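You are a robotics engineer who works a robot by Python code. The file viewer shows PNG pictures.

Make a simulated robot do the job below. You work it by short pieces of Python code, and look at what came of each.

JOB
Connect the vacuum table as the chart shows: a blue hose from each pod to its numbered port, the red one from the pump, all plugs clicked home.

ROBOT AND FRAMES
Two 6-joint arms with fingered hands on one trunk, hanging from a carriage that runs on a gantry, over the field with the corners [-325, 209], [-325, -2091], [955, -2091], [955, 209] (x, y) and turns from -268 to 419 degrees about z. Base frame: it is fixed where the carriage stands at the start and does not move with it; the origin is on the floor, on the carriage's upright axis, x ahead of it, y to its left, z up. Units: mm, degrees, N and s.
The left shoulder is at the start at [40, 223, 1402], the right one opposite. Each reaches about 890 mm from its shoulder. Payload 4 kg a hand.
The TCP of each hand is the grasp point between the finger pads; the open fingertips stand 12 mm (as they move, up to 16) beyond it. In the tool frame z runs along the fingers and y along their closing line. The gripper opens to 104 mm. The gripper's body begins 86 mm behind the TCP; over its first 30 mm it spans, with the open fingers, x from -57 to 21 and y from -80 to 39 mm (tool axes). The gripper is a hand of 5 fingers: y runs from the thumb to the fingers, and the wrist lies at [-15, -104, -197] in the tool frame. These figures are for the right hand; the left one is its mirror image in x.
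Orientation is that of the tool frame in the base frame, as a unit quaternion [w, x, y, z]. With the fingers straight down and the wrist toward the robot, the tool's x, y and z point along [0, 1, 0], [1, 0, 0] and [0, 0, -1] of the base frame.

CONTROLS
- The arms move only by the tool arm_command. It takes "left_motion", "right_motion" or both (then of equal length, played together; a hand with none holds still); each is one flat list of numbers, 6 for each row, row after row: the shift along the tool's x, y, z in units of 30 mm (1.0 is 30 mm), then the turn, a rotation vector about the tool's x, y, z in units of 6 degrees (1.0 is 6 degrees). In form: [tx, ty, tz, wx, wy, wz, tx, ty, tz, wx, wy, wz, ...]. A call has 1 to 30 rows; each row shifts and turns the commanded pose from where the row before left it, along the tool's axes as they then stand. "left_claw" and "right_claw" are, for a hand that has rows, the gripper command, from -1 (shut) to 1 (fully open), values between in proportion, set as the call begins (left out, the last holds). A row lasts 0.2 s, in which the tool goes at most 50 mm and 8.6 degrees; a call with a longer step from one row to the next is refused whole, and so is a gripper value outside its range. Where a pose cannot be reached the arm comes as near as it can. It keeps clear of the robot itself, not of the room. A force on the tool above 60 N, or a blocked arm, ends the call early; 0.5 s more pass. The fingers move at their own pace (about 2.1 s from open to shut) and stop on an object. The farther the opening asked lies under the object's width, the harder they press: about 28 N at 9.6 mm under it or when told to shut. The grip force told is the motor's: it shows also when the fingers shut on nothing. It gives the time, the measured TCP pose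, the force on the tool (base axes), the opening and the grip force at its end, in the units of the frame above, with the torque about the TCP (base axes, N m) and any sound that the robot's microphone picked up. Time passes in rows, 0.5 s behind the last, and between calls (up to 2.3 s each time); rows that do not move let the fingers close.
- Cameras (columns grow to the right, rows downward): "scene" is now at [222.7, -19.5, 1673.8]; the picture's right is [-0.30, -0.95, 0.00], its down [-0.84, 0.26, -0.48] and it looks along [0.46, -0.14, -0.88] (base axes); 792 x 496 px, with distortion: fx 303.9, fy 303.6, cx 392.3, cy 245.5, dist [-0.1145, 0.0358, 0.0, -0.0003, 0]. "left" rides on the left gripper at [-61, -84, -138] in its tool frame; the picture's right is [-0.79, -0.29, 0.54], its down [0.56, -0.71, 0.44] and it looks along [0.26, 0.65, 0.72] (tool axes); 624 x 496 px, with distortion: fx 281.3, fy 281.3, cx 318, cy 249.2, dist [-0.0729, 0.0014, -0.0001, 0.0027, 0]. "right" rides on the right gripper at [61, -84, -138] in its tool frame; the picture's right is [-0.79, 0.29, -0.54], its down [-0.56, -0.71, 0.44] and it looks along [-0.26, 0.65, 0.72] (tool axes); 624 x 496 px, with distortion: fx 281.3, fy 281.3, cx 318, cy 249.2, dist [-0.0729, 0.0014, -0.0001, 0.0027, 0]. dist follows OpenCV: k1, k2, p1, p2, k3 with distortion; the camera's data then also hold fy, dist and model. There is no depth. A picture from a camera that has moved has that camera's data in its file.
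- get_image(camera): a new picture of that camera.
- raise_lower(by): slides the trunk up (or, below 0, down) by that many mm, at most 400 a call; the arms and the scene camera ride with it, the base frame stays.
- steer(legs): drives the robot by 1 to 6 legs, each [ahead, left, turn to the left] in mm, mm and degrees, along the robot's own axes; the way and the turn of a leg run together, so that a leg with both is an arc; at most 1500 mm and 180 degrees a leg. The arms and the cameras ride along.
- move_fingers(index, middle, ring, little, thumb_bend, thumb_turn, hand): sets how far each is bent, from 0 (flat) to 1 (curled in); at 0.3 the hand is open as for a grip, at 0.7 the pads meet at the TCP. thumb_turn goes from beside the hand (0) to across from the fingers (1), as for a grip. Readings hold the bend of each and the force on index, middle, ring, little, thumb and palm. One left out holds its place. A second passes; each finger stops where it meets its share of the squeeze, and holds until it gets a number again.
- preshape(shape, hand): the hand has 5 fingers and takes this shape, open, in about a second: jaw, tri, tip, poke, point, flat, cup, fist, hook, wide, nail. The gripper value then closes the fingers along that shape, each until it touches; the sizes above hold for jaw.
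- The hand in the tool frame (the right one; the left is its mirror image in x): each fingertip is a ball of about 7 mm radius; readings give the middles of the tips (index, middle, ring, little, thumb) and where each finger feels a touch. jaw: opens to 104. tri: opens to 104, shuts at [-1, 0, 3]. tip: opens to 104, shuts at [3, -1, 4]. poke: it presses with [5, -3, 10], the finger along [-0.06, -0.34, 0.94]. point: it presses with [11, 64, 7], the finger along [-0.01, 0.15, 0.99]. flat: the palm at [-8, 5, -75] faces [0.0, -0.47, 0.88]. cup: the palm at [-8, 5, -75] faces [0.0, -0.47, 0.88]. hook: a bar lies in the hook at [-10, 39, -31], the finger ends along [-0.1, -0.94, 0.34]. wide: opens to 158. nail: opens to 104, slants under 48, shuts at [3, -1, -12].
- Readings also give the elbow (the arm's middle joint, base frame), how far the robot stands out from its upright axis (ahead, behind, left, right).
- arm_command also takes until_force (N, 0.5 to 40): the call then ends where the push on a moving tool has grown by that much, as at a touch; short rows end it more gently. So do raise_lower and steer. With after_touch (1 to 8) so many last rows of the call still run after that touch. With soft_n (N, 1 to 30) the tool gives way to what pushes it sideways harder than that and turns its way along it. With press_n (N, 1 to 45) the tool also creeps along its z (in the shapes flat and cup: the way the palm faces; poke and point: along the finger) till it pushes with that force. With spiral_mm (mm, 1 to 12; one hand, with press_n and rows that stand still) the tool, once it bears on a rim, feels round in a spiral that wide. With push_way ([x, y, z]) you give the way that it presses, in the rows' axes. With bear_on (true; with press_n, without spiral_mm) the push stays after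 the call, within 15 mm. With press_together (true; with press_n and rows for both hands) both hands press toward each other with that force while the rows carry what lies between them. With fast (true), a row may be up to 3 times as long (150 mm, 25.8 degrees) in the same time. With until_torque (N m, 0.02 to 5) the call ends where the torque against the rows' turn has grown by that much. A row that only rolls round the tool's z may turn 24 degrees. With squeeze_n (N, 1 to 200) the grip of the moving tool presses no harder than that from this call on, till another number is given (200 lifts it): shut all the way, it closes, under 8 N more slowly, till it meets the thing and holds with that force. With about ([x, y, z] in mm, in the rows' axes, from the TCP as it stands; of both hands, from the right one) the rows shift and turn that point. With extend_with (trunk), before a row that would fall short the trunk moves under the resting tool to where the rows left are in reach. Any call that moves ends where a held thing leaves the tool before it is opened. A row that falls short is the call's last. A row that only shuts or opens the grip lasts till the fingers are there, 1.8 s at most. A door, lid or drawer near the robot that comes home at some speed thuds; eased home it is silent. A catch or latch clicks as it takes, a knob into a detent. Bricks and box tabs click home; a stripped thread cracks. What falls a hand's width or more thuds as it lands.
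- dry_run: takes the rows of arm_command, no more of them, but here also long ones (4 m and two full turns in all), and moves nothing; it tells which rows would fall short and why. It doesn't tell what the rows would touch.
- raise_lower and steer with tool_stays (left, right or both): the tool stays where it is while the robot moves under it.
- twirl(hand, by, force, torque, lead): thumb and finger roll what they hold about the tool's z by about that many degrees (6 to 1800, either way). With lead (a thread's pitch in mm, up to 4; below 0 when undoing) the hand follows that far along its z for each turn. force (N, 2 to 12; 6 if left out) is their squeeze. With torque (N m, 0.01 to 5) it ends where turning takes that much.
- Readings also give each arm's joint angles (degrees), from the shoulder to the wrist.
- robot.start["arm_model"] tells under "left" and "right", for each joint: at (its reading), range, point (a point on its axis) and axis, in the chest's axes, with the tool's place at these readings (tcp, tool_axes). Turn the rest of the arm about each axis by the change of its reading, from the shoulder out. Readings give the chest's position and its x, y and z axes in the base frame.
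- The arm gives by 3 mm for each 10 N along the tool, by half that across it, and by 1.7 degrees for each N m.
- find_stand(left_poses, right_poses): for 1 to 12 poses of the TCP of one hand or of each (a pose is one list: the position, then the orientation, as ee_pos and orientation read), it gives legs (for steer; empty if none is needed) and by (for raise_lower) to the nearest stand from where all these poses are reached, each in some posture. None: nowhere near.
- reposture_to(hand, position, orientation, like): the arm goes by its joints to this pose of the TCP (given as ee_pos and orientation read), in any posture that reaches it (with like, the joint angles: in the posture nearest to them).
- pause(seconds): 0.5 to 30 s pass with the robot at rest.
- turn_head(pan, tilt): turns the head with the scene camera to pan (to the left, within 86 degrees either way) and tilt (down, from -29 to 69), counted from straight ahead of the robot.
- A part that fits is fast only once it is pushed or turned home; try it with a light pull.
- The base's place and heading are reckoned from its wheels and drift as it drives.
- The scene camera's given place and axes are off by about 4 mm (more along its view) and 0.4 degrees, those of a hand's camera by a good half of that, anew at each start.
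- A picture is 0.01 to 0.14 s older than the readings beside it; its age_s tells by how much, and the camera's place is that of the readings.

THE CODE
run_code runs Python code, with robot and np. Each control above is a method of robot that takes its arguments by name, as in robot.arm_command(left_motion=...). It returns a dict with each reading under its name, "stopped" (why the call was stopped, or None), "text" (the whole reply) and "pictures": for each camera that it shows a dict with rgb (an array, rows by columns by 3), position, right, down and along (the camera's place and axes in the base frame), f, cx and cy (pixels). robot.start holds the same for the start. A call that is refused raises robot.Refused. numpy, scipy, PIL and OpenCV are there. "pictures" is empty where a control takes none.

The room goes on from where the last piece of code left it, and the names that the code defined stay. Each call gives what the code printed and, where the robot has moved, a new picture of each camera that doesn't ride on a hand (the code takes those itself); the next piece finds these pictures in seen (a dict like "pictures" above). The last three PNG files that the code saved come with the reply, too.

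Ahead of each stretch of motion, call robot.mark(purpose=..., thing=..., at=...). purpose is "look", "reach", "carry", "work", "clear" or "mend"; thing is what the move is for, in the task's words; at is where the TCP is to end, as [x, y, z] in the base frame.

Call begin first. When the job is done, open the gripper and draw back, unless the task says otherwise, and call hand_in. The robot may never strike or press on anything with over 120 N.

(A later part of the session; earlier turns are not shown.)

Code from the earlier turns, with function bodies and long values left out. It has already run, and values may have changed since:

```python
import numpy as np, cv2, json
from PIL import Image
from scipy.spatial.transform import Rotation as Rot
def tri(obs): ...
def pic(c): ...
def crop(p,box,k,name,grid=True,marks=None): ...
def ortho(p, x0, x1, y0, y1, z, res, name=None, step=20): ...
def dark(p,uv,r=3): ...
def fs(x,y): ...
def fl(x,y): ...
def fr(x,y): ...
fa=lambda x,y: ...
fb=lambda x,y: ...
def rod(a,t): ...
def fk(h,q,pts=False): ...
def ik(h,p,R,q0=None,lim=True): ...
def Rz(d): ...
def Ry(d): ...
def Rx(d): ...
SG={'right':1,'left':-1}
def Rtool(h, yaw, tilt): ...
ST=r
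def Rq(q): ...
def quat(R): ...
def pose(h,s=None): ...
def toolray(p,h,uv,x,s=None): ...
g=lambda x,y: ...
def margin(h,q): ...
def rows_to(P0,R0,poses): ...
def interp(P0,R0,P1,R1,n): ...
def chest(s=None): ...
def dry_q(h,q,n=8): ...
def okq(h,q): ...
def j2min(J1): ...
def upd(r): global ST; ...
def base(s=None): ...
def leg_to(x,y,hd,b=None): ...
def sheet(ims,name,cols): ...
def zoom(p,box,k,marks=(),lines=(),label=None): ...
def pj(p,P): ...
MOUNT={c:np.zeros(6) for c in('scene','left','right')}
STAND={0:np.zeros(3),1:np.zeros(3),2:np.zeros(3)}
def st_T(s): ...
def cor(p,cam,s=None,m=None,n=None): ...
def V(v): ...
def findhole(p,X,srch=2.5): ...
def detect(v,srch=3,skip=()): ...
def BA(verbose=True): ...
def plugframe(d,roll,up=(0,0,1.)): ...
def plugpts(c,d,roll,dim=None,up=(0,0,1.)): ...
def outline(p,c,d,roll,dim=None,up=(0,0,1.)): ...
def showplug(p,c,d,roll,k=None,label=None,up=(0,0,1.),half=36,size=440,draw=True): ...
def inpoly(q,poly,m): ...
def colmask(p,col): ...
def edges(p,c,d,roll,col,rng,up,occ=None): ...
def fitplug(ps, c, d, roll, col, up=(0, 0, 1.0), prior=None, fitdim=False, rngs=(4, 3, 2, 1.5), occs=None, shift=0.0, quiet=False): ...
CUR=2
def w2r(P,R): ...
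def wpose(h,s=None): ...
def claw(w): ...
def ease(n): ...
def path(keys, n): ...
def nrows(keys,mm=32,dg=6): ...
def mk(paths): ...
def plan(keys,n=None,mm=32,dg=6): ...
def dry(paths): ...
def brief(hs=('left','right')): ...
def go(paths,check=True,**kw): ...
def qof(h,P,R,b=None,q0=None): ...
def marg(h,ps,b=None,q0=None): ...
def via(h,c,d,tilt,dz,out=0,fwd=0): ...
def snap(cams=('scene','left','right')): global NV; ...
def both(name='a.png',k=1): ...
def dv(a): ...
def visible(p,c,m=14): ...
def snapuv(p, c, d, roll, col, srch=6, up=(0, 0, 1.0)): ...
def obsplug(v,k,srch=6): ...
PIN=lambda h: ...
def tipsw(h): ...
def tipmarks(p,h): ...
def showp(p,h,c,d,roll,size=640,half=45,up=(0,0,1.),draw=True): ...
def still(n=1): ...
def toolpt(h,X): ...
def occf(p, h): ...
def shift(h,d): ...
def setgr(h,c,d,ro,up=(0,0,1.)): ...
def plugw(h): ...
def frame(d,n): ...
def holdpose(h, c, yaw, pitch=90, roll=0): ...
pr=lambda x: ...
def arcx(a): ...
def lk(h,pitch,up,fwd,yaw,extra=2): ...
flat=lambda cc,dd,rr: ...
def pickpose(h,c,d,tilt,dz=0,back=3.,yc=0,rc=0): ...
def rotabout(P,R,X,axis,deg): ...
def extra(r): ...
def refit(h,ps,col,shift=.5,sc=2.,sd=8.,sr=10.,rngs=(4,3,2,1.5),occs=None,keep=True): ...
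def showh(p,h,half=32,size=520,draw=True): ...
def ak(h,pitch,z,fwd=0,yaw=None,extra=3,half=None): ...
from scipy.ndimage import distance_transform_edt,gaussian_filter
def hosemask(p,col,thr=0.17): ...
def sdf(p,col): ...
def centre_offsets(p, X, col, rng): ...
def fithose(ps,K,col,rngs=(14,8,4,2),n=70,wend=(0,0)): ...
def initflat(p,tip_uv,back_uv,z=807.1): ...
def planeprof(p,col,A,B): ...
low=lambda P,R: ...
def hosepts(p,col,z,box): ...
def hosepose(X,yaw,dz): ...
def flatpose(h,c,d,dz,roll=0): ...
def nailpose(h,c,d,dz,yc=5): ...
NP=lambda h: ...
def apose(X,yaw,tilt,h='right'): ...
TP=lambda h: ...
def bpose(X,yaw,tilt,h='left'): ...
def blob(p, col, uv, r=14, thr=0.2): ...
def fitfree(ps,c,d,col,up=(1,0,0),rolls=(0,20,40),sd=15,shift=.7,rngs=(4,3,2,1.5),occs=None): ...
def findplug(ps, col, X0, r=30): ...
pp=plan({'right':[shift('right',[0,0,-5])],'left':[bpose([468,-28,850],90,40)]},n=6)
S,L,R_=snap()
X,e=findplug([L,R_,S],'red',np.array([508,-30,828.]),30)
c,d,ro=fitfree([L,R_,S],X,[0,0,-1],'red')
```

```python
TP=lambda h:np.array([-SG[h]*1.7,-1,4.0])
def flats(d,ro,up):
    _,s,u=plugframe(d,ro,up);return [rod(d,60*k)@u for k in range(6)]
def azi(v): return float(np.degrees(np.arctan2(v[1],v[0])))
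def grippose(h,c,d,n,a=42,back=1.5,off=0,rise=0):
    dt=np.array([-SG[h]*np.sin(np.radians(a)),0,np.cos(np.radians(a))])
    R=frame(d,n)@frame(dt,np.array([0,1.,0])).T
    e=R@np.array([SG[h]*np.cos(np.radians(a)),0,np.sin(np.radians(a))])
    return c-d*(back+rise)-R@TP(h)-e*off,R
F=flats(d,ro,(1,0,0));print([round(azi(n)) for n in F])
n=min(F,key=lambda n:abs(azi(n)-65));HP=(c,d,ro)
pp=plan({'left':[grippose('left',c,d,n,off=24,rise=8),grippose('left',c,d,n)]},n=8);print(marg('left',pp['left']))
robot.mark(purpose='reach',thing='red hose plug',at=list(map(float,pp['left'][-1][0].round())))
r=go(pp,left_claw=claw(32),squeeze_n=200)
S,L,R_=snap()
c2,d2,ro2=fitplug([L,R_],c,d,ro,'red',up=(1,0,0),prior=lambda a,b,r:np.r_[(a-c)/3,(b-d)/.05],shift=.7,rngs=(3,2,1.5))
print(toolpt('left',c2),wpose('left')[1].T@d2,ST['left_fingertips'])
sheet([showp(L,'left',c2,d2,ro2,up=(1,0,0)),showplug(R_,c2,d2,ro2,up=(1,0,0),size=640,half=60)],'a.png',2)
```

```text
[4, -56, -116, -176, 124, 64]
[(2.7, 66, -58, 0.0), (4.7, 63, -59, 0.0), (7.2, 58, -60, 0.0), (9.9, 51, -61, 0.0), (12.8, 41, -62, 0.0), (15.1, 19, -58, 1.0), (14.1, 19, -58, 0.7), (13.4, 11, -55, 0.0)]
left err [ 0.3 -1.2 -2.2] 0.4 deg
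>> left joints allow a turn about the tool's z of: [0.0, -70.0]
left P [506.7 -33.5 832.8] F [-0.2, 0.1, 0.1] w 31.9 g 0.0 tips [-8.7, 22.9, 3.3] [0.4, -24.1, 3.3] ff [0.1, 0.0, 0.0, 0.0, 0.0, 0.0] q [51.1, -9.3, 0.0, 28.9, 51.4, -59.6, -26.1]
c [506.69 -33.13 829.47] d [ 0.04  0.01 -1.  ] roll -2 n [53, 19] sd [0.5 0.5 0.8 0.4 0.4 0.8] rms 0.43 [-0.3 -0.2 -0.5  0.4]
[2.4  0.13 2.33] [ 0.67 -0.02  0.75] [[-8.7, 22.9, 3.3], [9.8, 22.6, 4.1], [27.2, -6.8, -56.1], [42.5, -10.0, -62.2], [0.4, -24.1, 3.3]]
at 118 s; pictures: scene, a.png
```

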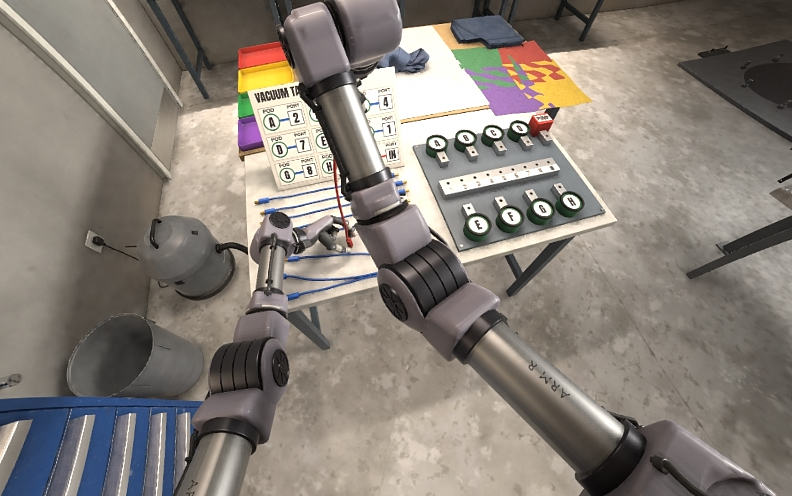

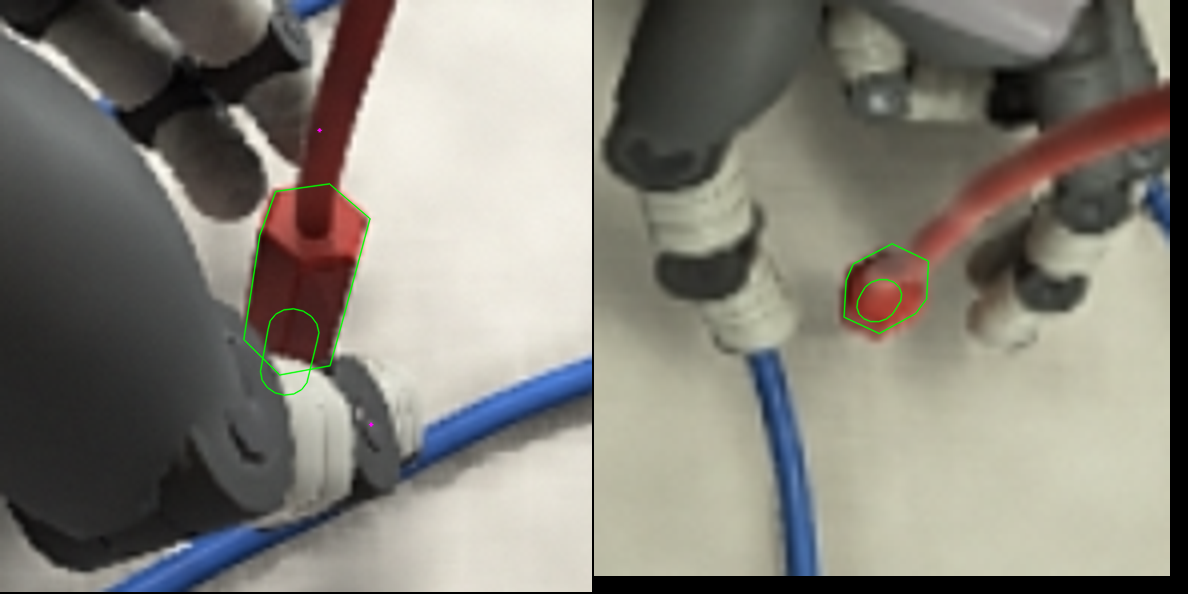

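```python
r=upd(robot.arm_command(left_motion=[-0.3/30,1.1/30,-2.4/30,0,0,0]))
r=upd(robot.arm_command(left_motion=still(2),left_claw=-1));brief(['left']);print(extra(r),ST.get('left_touch'),ST['left_fingertips'],ST['time_s'])
S,L,R_=snap()
c2,d2,ro2=fitplug([L,R_],c2,d2,ro2,'red',up=(1,0,0),prior=lambda a,b,r:np.r_[(a-c)/3,(b-d)/.1],shift=.7,rngs=(4,3,2,1.5))
print(toolpt('left',c2),wpose('left')[1].T@d2)
sheet([showp(L,'left',c2,d2,ro2,up=(1,0,0)),showplug(R_,c2,d2,ro2,up=(1,0,0),size=640,half=60)],'a.png',2)
```

```text
left P [504.7 -32.3 836.9] F [-0.1, 0.3, -0.4] w 9.4 g 25.6 tips [-6.8, 14.2, 4.2] [1.1, -7.4, 2.4] ff [12.1, 10.3, 0.1, 0.0, 21.9, 0.0] q [51.0, -9.2, 0.0, 29.6, 51.1, -60.0, -25.6]
[] [[-6.0, 10.2, 2.3], [7.6, 10.5, 10.9], None, None, [1.1, -3.3, 3.1]] [[-6.8, 14.2, 4.2], [10.5, 13.3, 4.0], [25.2, -7.9, -60.2], [41.5, -9.8, -65.0], [1.1, -7.4, 2.4]] 120.5
c [510.3  -29.42 830.3 ] d [ 0.1  -0.06 -0.99] roll 9 n [31, 23] sd [0.6 0.5 0.8 0.7 0.6 2.5] rms 0.73 [ 0.1 -0.2 -0.1 -0.2]
[1.95 4.65 7.6 ] [ 0.6  -0.06  0.8 ]
at 121 s; pictures: scene, a.png
```

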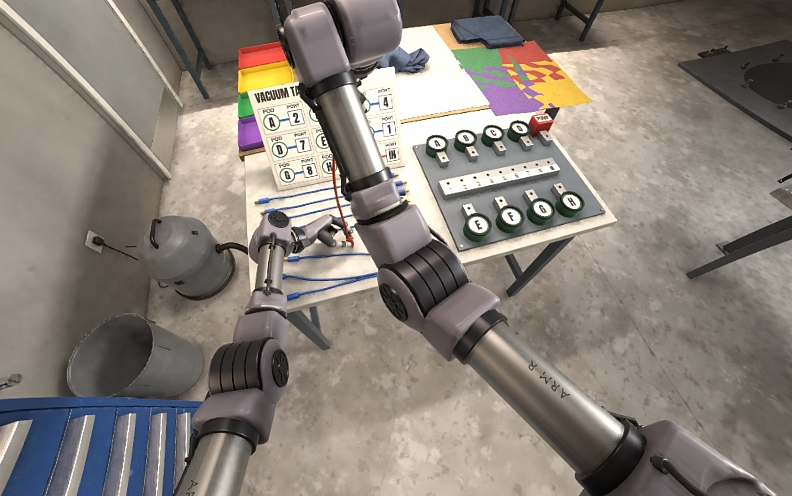

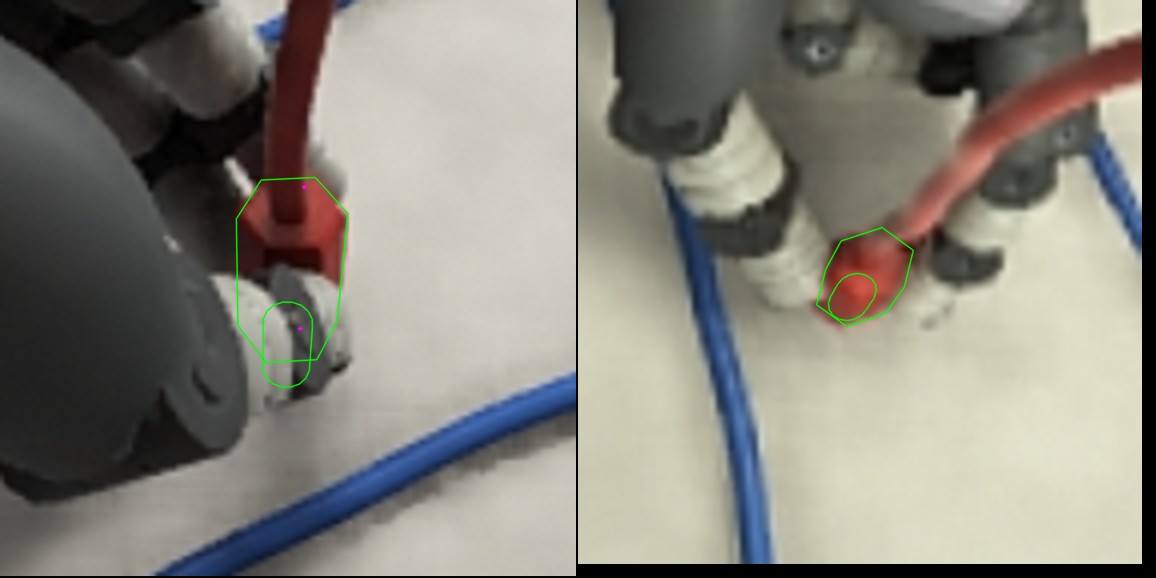

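```python
setgr('left',c2,d2,ro2,(1,0,0))
ks={'right':[apose([655,0,1130],104,-8),apose([700,-20,985],92,8),apose([665,-28,885],90,24),apose([600,-28,842],90,32)],
    'left':[holdpose('left',[440,-30,895],70,66),holdpose('left',[385,-30,990],78,55),holdpose('left',[410,-28,1070],82,54),holdpose('left',[430,-26,1102],82,54)]}
def planT(keys,n,ts=None):
    from scipy.interpolate import PchipInterpolator as PC
    from scipy.spatial.transform import Slerp
    o={}
    for h,k in keys.items():
        K=[wpose(h)]+list(k);s=np.linspace(0,1,len(K)) if ts is None else np.r_[0,ts];t=np.clip(ease(n),0,1)
        o[h]=list(zip(PC(s,[a[0] for a in K])(t),Slerp(s,Rot.from_matrix([a[1] for a in K]))(t).as_matrix()))
    return o
pp=planT(ks,22,[.27,.57,.83,1])
for h in ks: print(marg(h,pp[h])[::3])
robot.mark(purpose='carry',thing='red hose',at=[600,-28,835])
r=go(pp)
if r:
    S,L,R_=snap();both('a.png',1.2)
```

```text
left in hand [2.  4.7 7.6] [ 0.6  -0.06  0.8 ] [-0.75  0.29  0.59]
[(1.1, 66, -95, 0.0), (4.8, 72, -97, 0.0), (9.1, 79, -97, 0.0), (13.8, 84, -92, 0.0), (15.2, 84, -82, 0.0), (14.2, 80, -71, 0.0), (11.6, 74, -64, 0.0), (8.7, 70, -59, 0.0)]
[(11.0, 39, -62, 0.0), (5.7, 59, -68, 0.0), (-0.7, 73, -73, 0.0), (-1.0, 82, -80, 0.0), (-2.5, 85, -86, 0.0), (-4.6, 85, -91, 0.0), (-5.5, 83, -93, 0.0), (-6.0, 82, -93, 0.0)]
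NOT RUN ["left hand would fall short: row 8, 9, 12, 13, 14, 15, 16, 17, 18, 19, 20, 21, 22 (row 8: the arm would meet the robot's body; short by 19.0 mm and 3.0 degrees; the last pose is in reach with the trunk moved by -250.0 mm; with extend_with the robot looks for a place from which the rows are in reach)"]
at 121 s; pictures: scene
```

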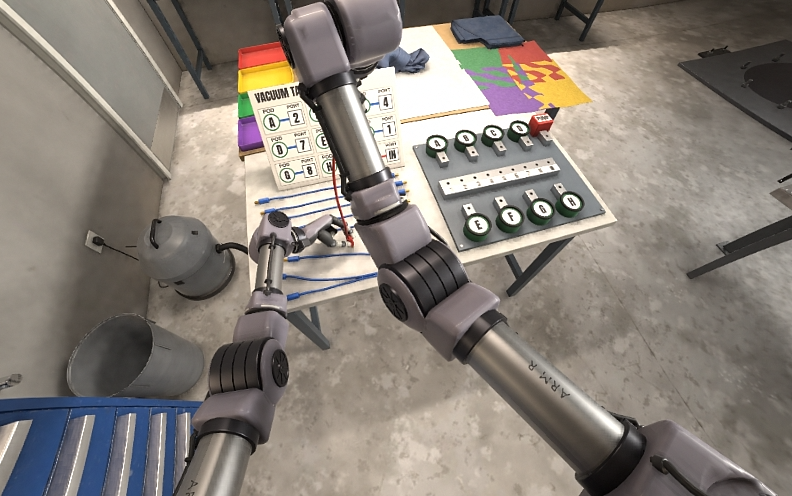

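```python
ks={'right':[apose([640,0,1130],104,-8),apose([660,-20,985],92,8),apose([615,-26,885],90,24),apose([548,-26,842],90,32)],
    'left':[holdpose('left',[420,-30,895],70,68),holdpose('left',[350,-30,990],76,56),holdpose('left',[362,-26,1070],80,54),holdpose('left',[378,-22,1102],80,54)]}
pp=planT(ks,22,[.27,.57,.83,1])
for h in ks: print(marg(h,pp[h])[::3])
robot.mark(purpose='carry',thing='red hose',at=[548,-26,835])
r=go(pp)
if r:
    S,L,R_=snap();both('a.png',1.2)
```

```text
[(1.0, 66, -95, 0.0), (4.2, 72, -97, 0.0), (7.3, 78, -96, 0.0), (9.2, 83, -91, 0.0), (9.6, 83, -81, 0.0), (8.0, 78, -70, 0.0), (5.5, 72, -62, 0.0), (3.0, 67, -56, 0.0)]
[(11.2, 39, -62, 0.0), (7.1, 59, -69, 0.0), (2.6, 74, -75, 0.0), (4.2, 83, -83, 0.0), (3.6, 88, -89, 0.0), (2.6, 88, -94, 0.0), (2.1, 86, -96, 0.0), (1.5, 85, -97, 0.0)]
right err [0.5 1.3 0.4] 0.4 deg
left err [-0.3  0.5 -0.3] 0.5 deg
>> left joints allow a turn about the tool's z of: [100.0, 0.0]
>> right joints allow a turn about the tool's z of: [20.0, -60.0]
right P [545.  -23.2 829.3] F [0.2, 0.2, 0.3] w 9.6 g 11.0 tips [7.2, 9.3, -11.7] [1.3, -14.6, -13.3] ff [9.0, 0.0, 0.1, 0.0, 8.9, 0.0] q [29.5, -11.8, 0.0, 67.5, 15.1, -56.8, 10.3]
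left P [ 378.5  -26.8 1109.1] F [-0.5, -0.3, -0.1] w 8.5 g 28.4 tips [-6.8, 14.2, 4.2] [-0.4, -9.0, 2.0] ff [16.1, 10.3, 0.0, 0.0, 26.2, 0.1] q [50.5, -20.5, 0.0, 86.0, -10.8, -97.1, -7.6]
at 126 s; pictures: scene, a.png
```

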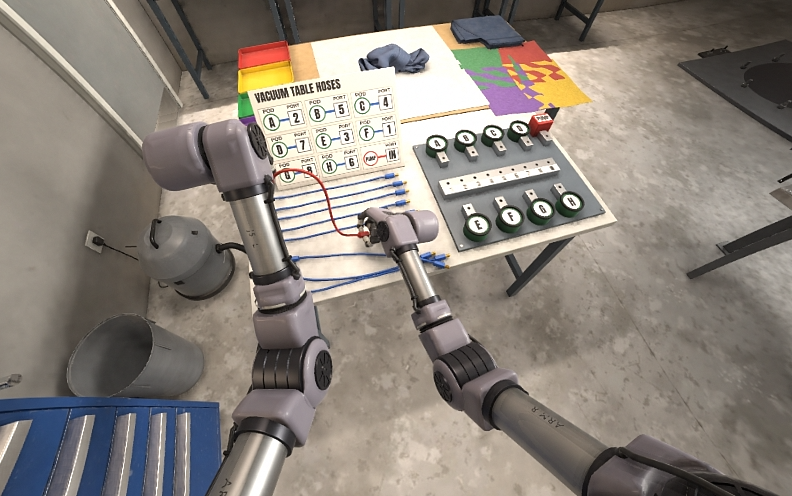

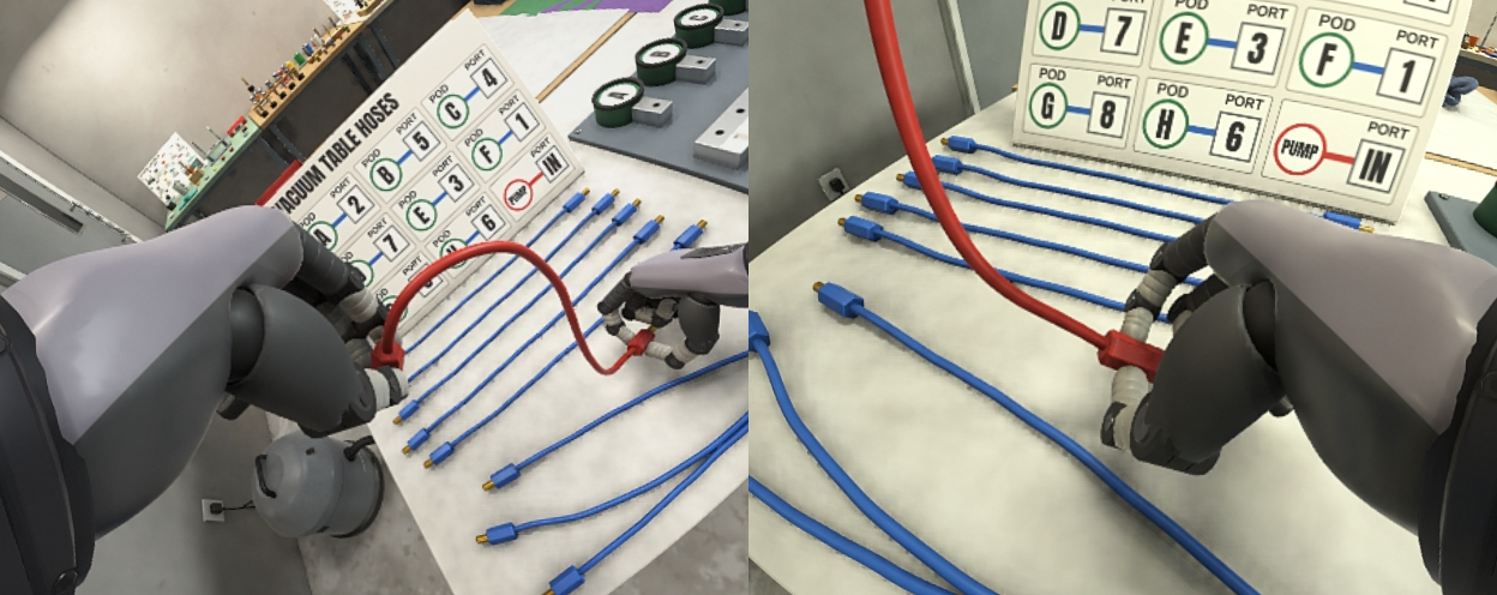

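```python
Sa,La,Ra=S,L,R_
pts=[tri([(S,(300,170)),(L,(415,205))]),tri([(S,(329,205)),(L,(472,248))]),tri([(S,(343,235)),(L,(505,310))])]
for a in pts: print(a)
cB,dB,uB=plugw('left');a=cB-dB*14;cA=wpose('right')[0]+wpose('right')[1]@NP('right');print(a,dB,cA)
K0=np.array([a,a+[32,-4,34],[455,-35,1140],[485,-38,1095],[492,-38,1040],[490,-36,985],[486,-34,930],[495,-30,875],[533,-26,845]])
K,X=fithose([L,R_,S],K0,'red',wend=(.5,.2),rngs=(22,14,8,4,2));print(K,np.linalg.norm(np.diff(X,axis=0),axis=1).sum())
sheet([zoom(L,(280,150,624,400),3,lines=[pj(L,X)]),zoom(R_,(50,0,394,330),2,lines=[pj(R_,X[40:])]),zoom(S,(250,150,400,260),6,lines=[pj(S,X)])],'a.png',2)
```

```text
(array([ 451.88,  -44.19, 1141.77]), [2.54, 2.54])
(array([ 487.88,  -18.73, 1002.55]), [7.07, 7.07])
(array([496.34, -32.65, 873.46]), [0.87, 0.87])
[ 385.84  -23.01 1113.08] [-0.58  0.11 -0.81] [548.41 -24.71 842.46]
[62, 24, 64]
[[ 386.51  -22.29 1114.44]
 [ 428.67  -14.8  1123.1 ]
 [ 466.12  -16.35 1100.34]
 [ 481.97  -19.9  1059.44]
 [ 483.91  -24.87 1015.02]
 [ 480.97  -31.25  970.5 ]
 [ 483.6   -38.04  925.85]
 [ 496.44  -37.23  883.75]
 [ 529.23  -28.39  854.41]] 359.7344974997196
at 126 s; pictures: none, as the robot has not moved
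```

View /workdir/runs/start0/a.png

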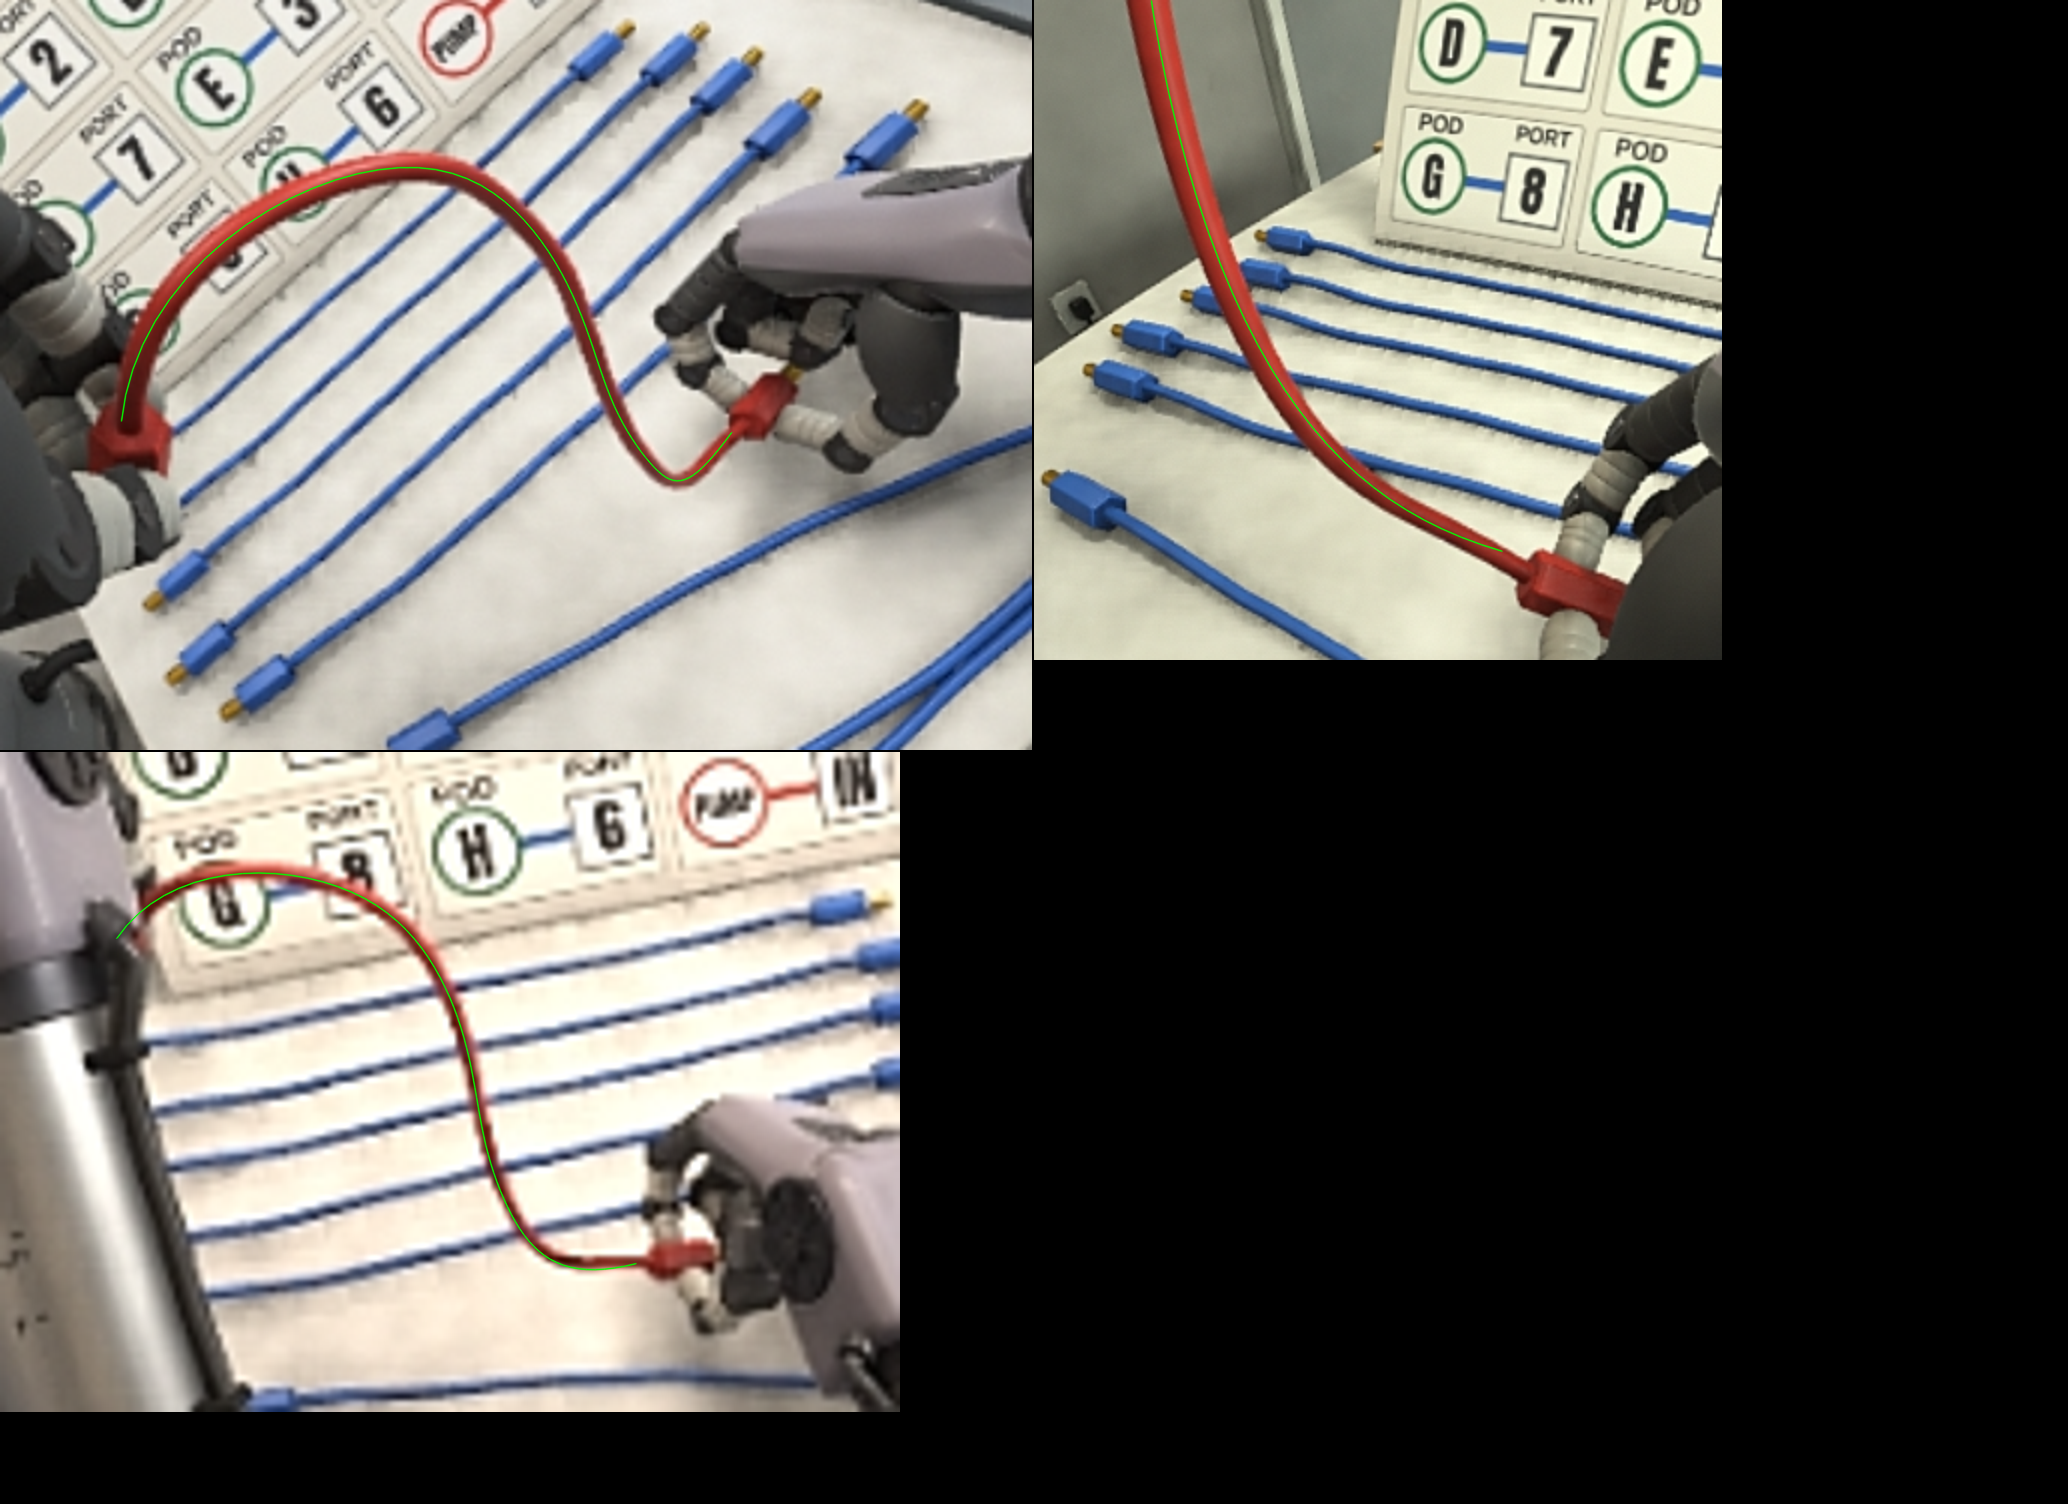

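```python
robot.mark(purpose='carry',thing='red hose',at=[535,-24,826])
r=go(plan({'left':[shift('left',[0,0,22])],'right':[shift('right',[-12,0,-3])]},n=4))
robot.mark(purpose='clear',thing='red hose plug',at=[556,-24,858])
r=upd(robot.arm_command(right_motion=still(1),right_claw=claw(40),squeeze_n=200));print(extra(r))
S,L,R_=snap();im0=np.hstack([L['rgb'],R_['rgb']])
r=go(plan({'right':[bpose([552,-26,856],90,36,'right')]},n=4))
r=upd(robot.preshape(shape='tri',hand='right'))
S,L,R_=snap();Image.fromarray(np.vstack([im0,np.hstack([L['rgb'],R_['rgb']])])).save('a.png')
```

```text
left err [ 2.1 -1.2 -0.4] 0.0 deg
right err [ 1.8 -4.4  0.4] 0.2 deg
>> left joints allow a turn about the tool's z of: [80.0, -10.0]
>> right joints allow a turn about the tool's z of: [10.0, -60.0]
left P [ 380.6  -28.  1130.7] F [0.0, 0.5, -0.1] w 8.7 g 27.8 tips [-6.8, 14.2, 4.2] [-0.4, -9.0, 2.0] ff [16.2, 10.4, 0.0, 0.0, 26.4, 0.1] q [53.0, -20.5, 0.0, 85.7, -10.7, -99.3, -7.1]
right P [534.8 -27.6 826.7] F [0.3, -0.5, 0.3] w 9.6 g 10.7 tips [7.2, 9.3, -11.7] [1.3, -14.6, -13.3] ff [9.1, 0.1, 0.0, 0.0, 9.0, 0.0] q [29.5, -13.1, 0.0, 66.7, 13.7, -55.9, 10.7]
[]
right err [-1.9  1.1  0.3] 0.5 deg
>> right joints allow a turn about the tool's z of: [90.0, -60.0]
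right P [551.1 -23.9 860.5] F [-0.1, 0.3, -0.4] w 39.5 g 0.0 tips [7.4, 26.3, -11.9] [-0.5, -28.3, -13.0] ff [0.0, 0.0, 0.1, 0.0, 0.0, 0.0] q [29.3, -10.0, 0.0, 72.9, 20.0, -61.2, 12.5]
at 132 s; pictures: scene, a.png
```

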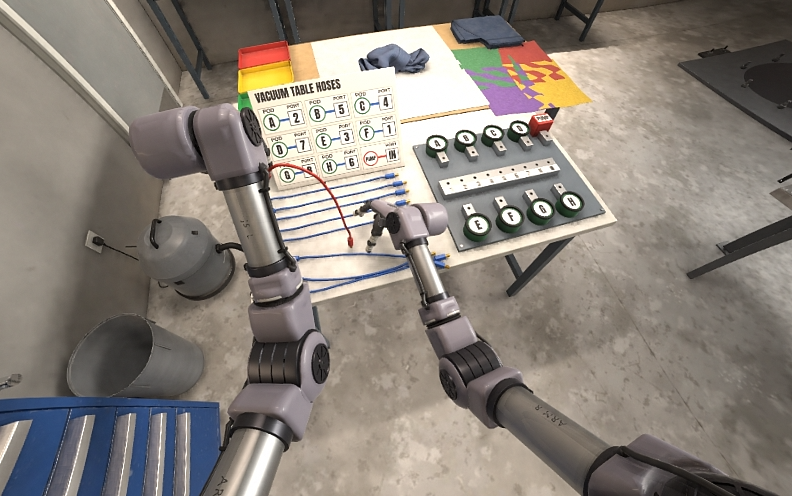

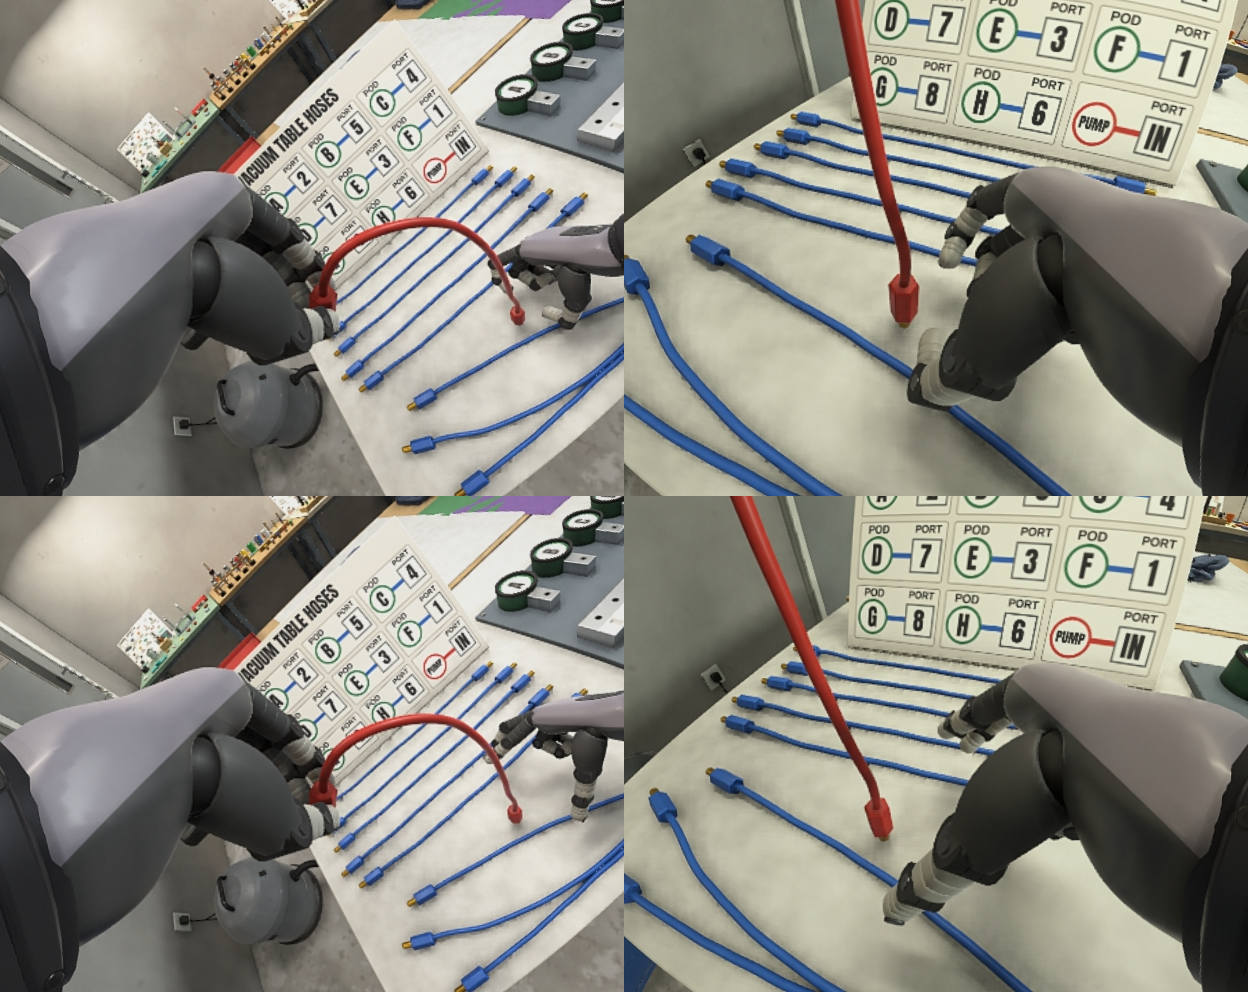

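```python
X0,_=findplug([L,R_,S],'red',np.array([508,-30,828.]),30)
S,L,R_=snap();X,e=findplug([L,R_,S],'red',np.array([508,-30,828.]),30);print(X0,X,e)
c,d,ro=fitfree([R_,L,S],X,[0,0,-1],'red')
sheet([showplug(p,c,d,ro,up=(1,0,0),size=500,half=30) for p in(L,R_,S)],'a.png',3)
F=flats(d,ro,(1,0,0));print([round(azi(n)) for n in F])
for n in F:
    if 40<azi(n)<140: print(round(azi(n)),marg('right',[grippose('right',c,d,n)]))
```

```text
[510.15 -31.1  829.39] [510.17 -31.04 830.05] [1.67, 0.4, 1.41]
  roll0 0 -> 12 [509.9 -30.7 827.7] [-0.06 -0.04 -1.  ] 83.5
  roll0 20 -> 13 [509.9 -30.7 827.8] [-0.06 -0.04 -1.  ] 83.7
  roll0 40 -> 29 [510.5 -31.  829.7] [-0.05 -0.03 -1.  ] 46.0
[-13, -73, -133, 167, 107, 47]
107 [(13.1, 48, -62, 0.0)]
47 [(-14.3, 66, -37, 0.0)]
at 132 s; pictures: a.png
```

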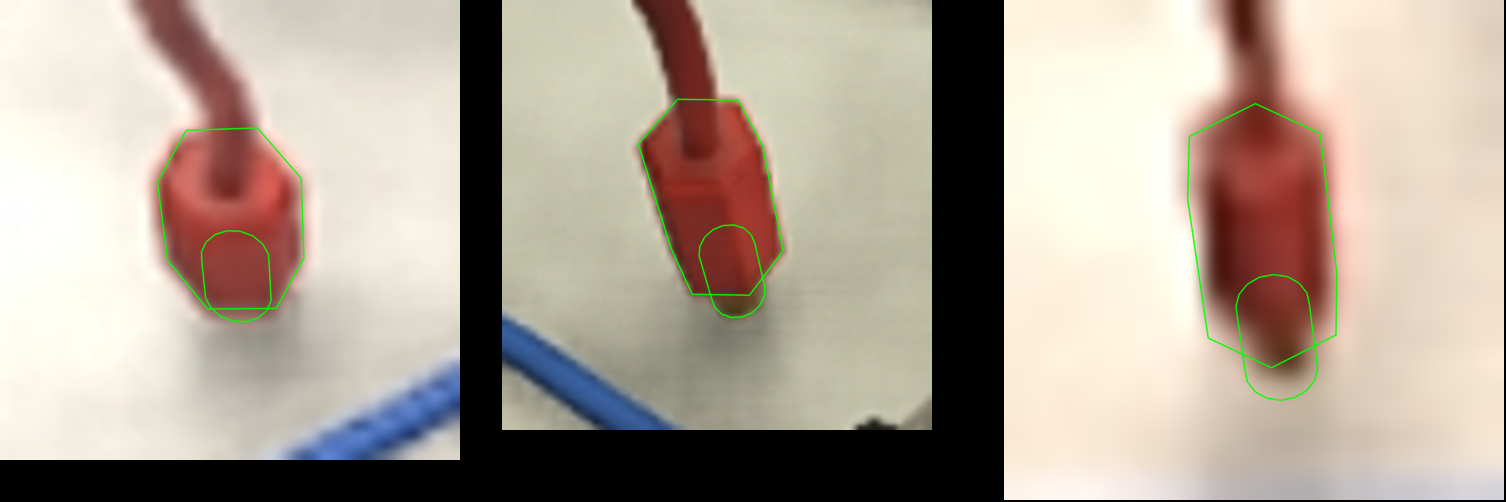

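```python
import inspect
print(TP('left'),TP('right'),NP('right'))
```

```text
[ 1.7 -1.   4. ] [-1.7 -1.   4. ] [  4.   -1.5 -13. ]
at 132 s; pictures: none, as the robot has not moved
```

```python
S,L,R_=snap()
from PIL import Image
Image.fromarray(S['rgb']).resize((1584,992),Image.LANCZOS).save('s.png')
both('b.png',1.5)
brief()
print(STAND,CUR,MOUNT)
```

```text
left P [ 380.6  -27.9 1130.7] F [0.1, -0.1, -0.8] w 8.6 g 28.1 tips [-6.8, 14.2, 4.2] [0.0, -9.2, 2.0] ff [14.9, 11.2, 0.0, 0.0, 25.4, 0.1] q [53.0, -20.5, 0.0, 85.7, -10.7, -99.3, -7.1]
right P [551.2 -24.  860.1] F [-0.3, -0.1, 0.7] w 97.9 g 0.0 tips [10.7, 58.4, 3.8] [0.7, -59.8, 1.6] ff [0.0, 0.1, 0.1, 0.1, 0.0, 0.1] q [29.3, -10.0, 0.0, 72.8, 20.1, -61.1, 12.5]
{0: array([0., 0., 0.]), 1: array([ 0.79, -1.49, -0.05]), 2: array([-0.21, -0.97, -0.06])} 2 {'scene': array([-1.03, -1.15, -0.34,  0.18, -0.02, -0.17]), 'left': array([ 0.93,  0.11,  2.52, -0.05,  0.25,  0.1 ]), 'right': array([ 0.74,  2.73,  1.91,  0.15, -0.15,  0.14])}
at 132 s; pictures: s.png, b.png
```

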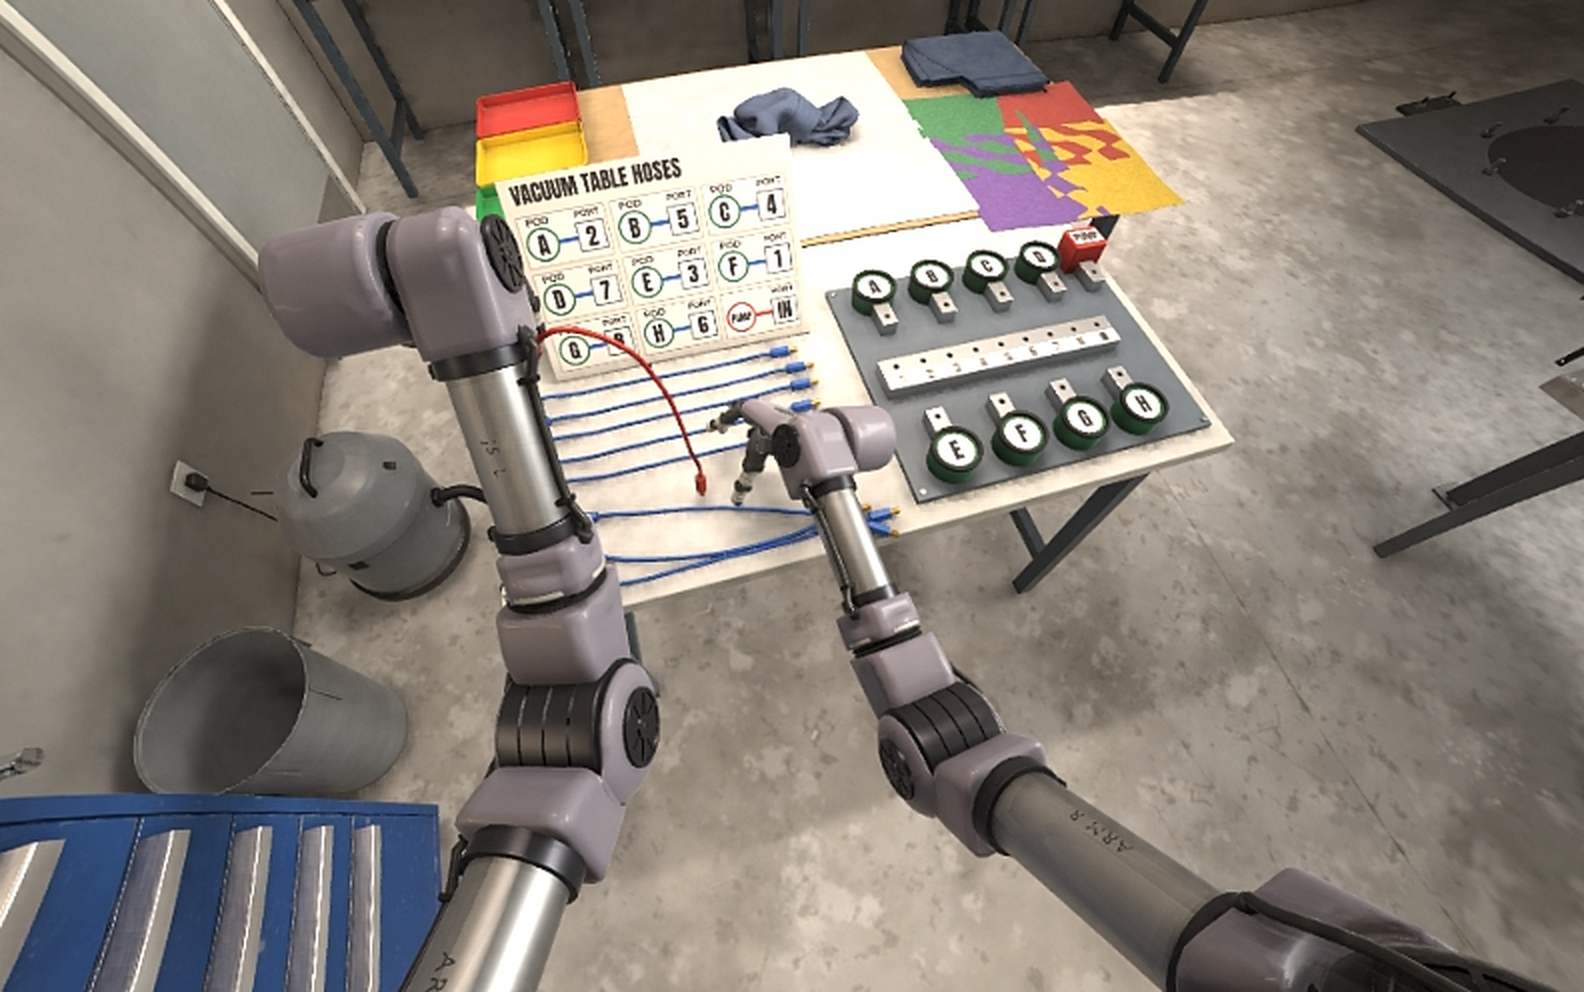

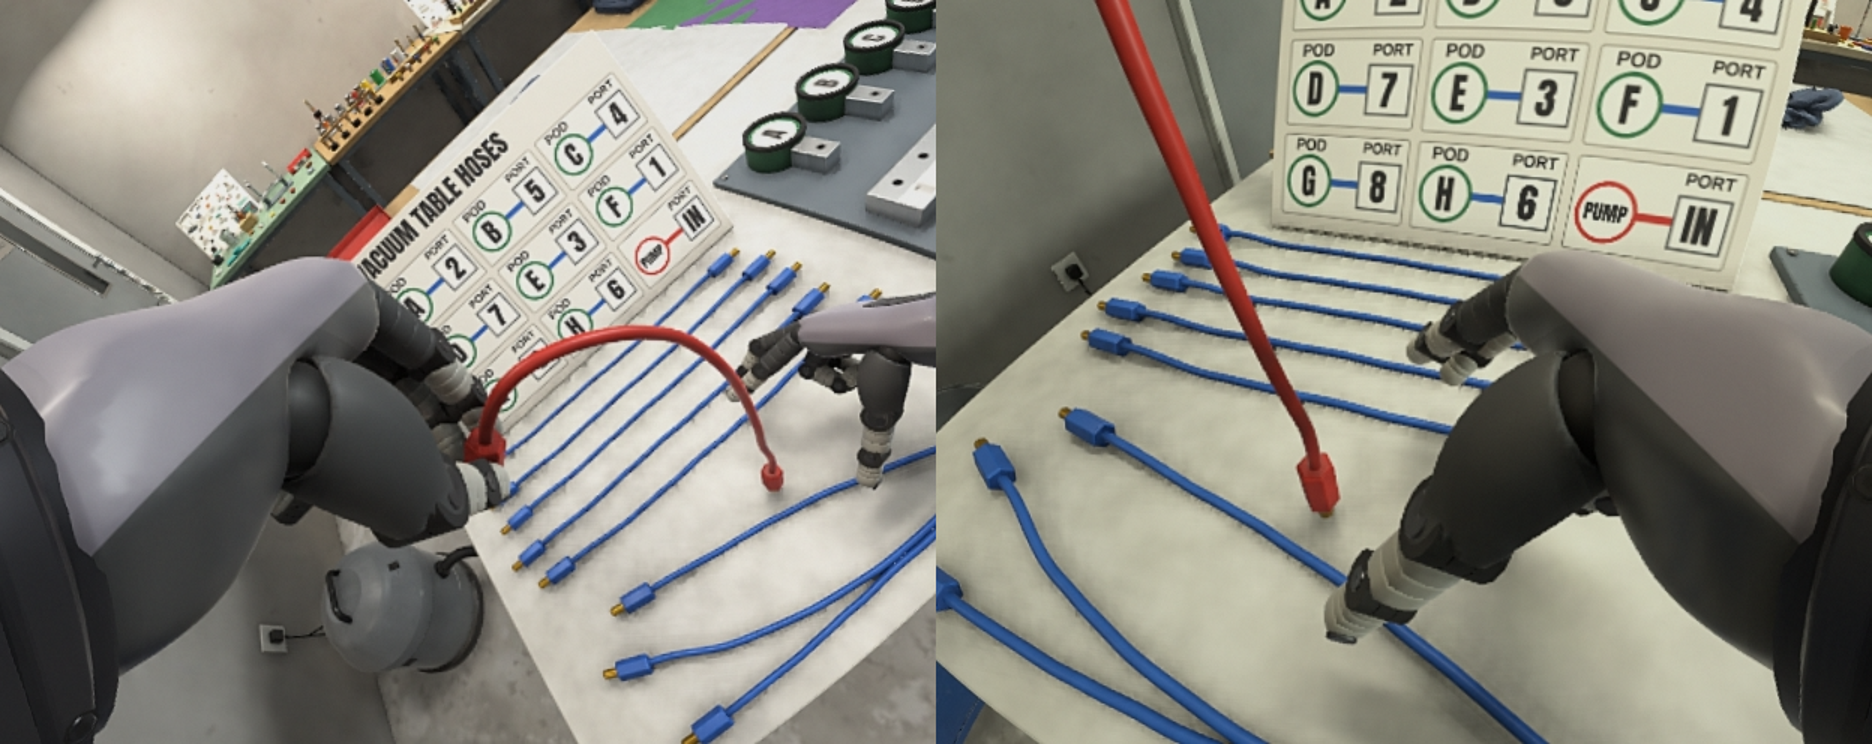

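```python
n=F[4];print(azi(n))
pp=plan({'right':[grippose('right',c,d,n,off=24,rise=8),grippose('right',c,d,n)]})
print(len(pp['right']),[p[0].round(0) for p in pp['right']]);print(marg('right',pp['right']));print(dry(pp))
```

```text
107.44676461194965
5 [array([551., -23., 857.]), array([547., -22., 851.]), array([540., -22., 844.]), array([528., -23., 837.]), array([511., -29., 833.])]
[(6.9, 70, -61, 0.0), (10.3, 64, -62, 0.0), (13.9, 54, -63, 0.0), (15.3, 46, -63, 0.0), (13.1, 48, -62, 0.0)]
(True, ['every row is in reach'])
at 132 s; pictures: scene
```

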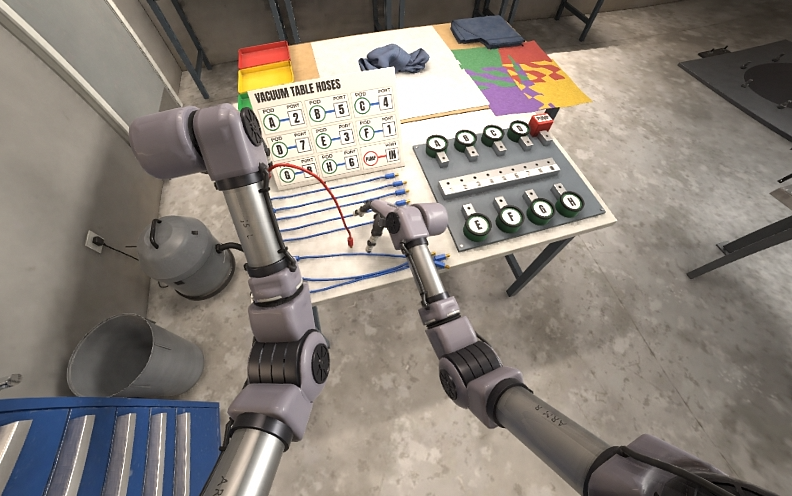

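```python
pp=plan({'right':[grippose('right',c,d,n,off=24,rise=8),grippose('right',c,d,n)]},n=7)
robot.mark(purpose='reach',thing='second plug of the red hose',at=pp['right'][-1][0].round(0).tolist())
r=go(pp,right_claw=claw(32))
S,L,R_=snap()
c2,d2,ro2=fitplug([R_,L,S],c,d,ro,'red',up=(1,0,0),prior=lambda a,b,r:np.r_[(b-d)/np.radians(6),(r-ro)/10],shift=.7,occs=[occf(R_,'right'),None,None])
print(toolpt('right',c2))
sheet([showp(R_,'right',c2,d2,ro2,up=(1,0,0)),showp(L,'right',c2,d2,ro2,up=(1,0,0))],'a.png',2)
```

```text
right err [ 1.2  1.  -0.3] 0.3 deg
>> right joints allow a turn about the tool's z of: [70.0, -10.0]
right P [512.5 -28.1 833. ] F [0.6, 1.1, -0.3] w 32.8 g 0.1 tips [8.2, 21.6, 4.3] [-0.3, -25.9, 2.7] ff [0.0, 0.0, 0.0, 0.0, 0.1, 0.1] q [41.4, -5.7, 0.0, 47.3, 46.2, -62.4, -9.2]
c [510.44 -31.25 829.48] d [-0.06 -0.07 -1.  ] roll 12 n [30, 23, 13] sd [0.6 0.5 0.8 0.5 0.5 1.1] rms 0.45 [-0.   0.4 -0.7  0.1 -0.1 -1. ]
[-0.56 -2.32  4.57]
at 134 s; pictures: scene, a.png
```

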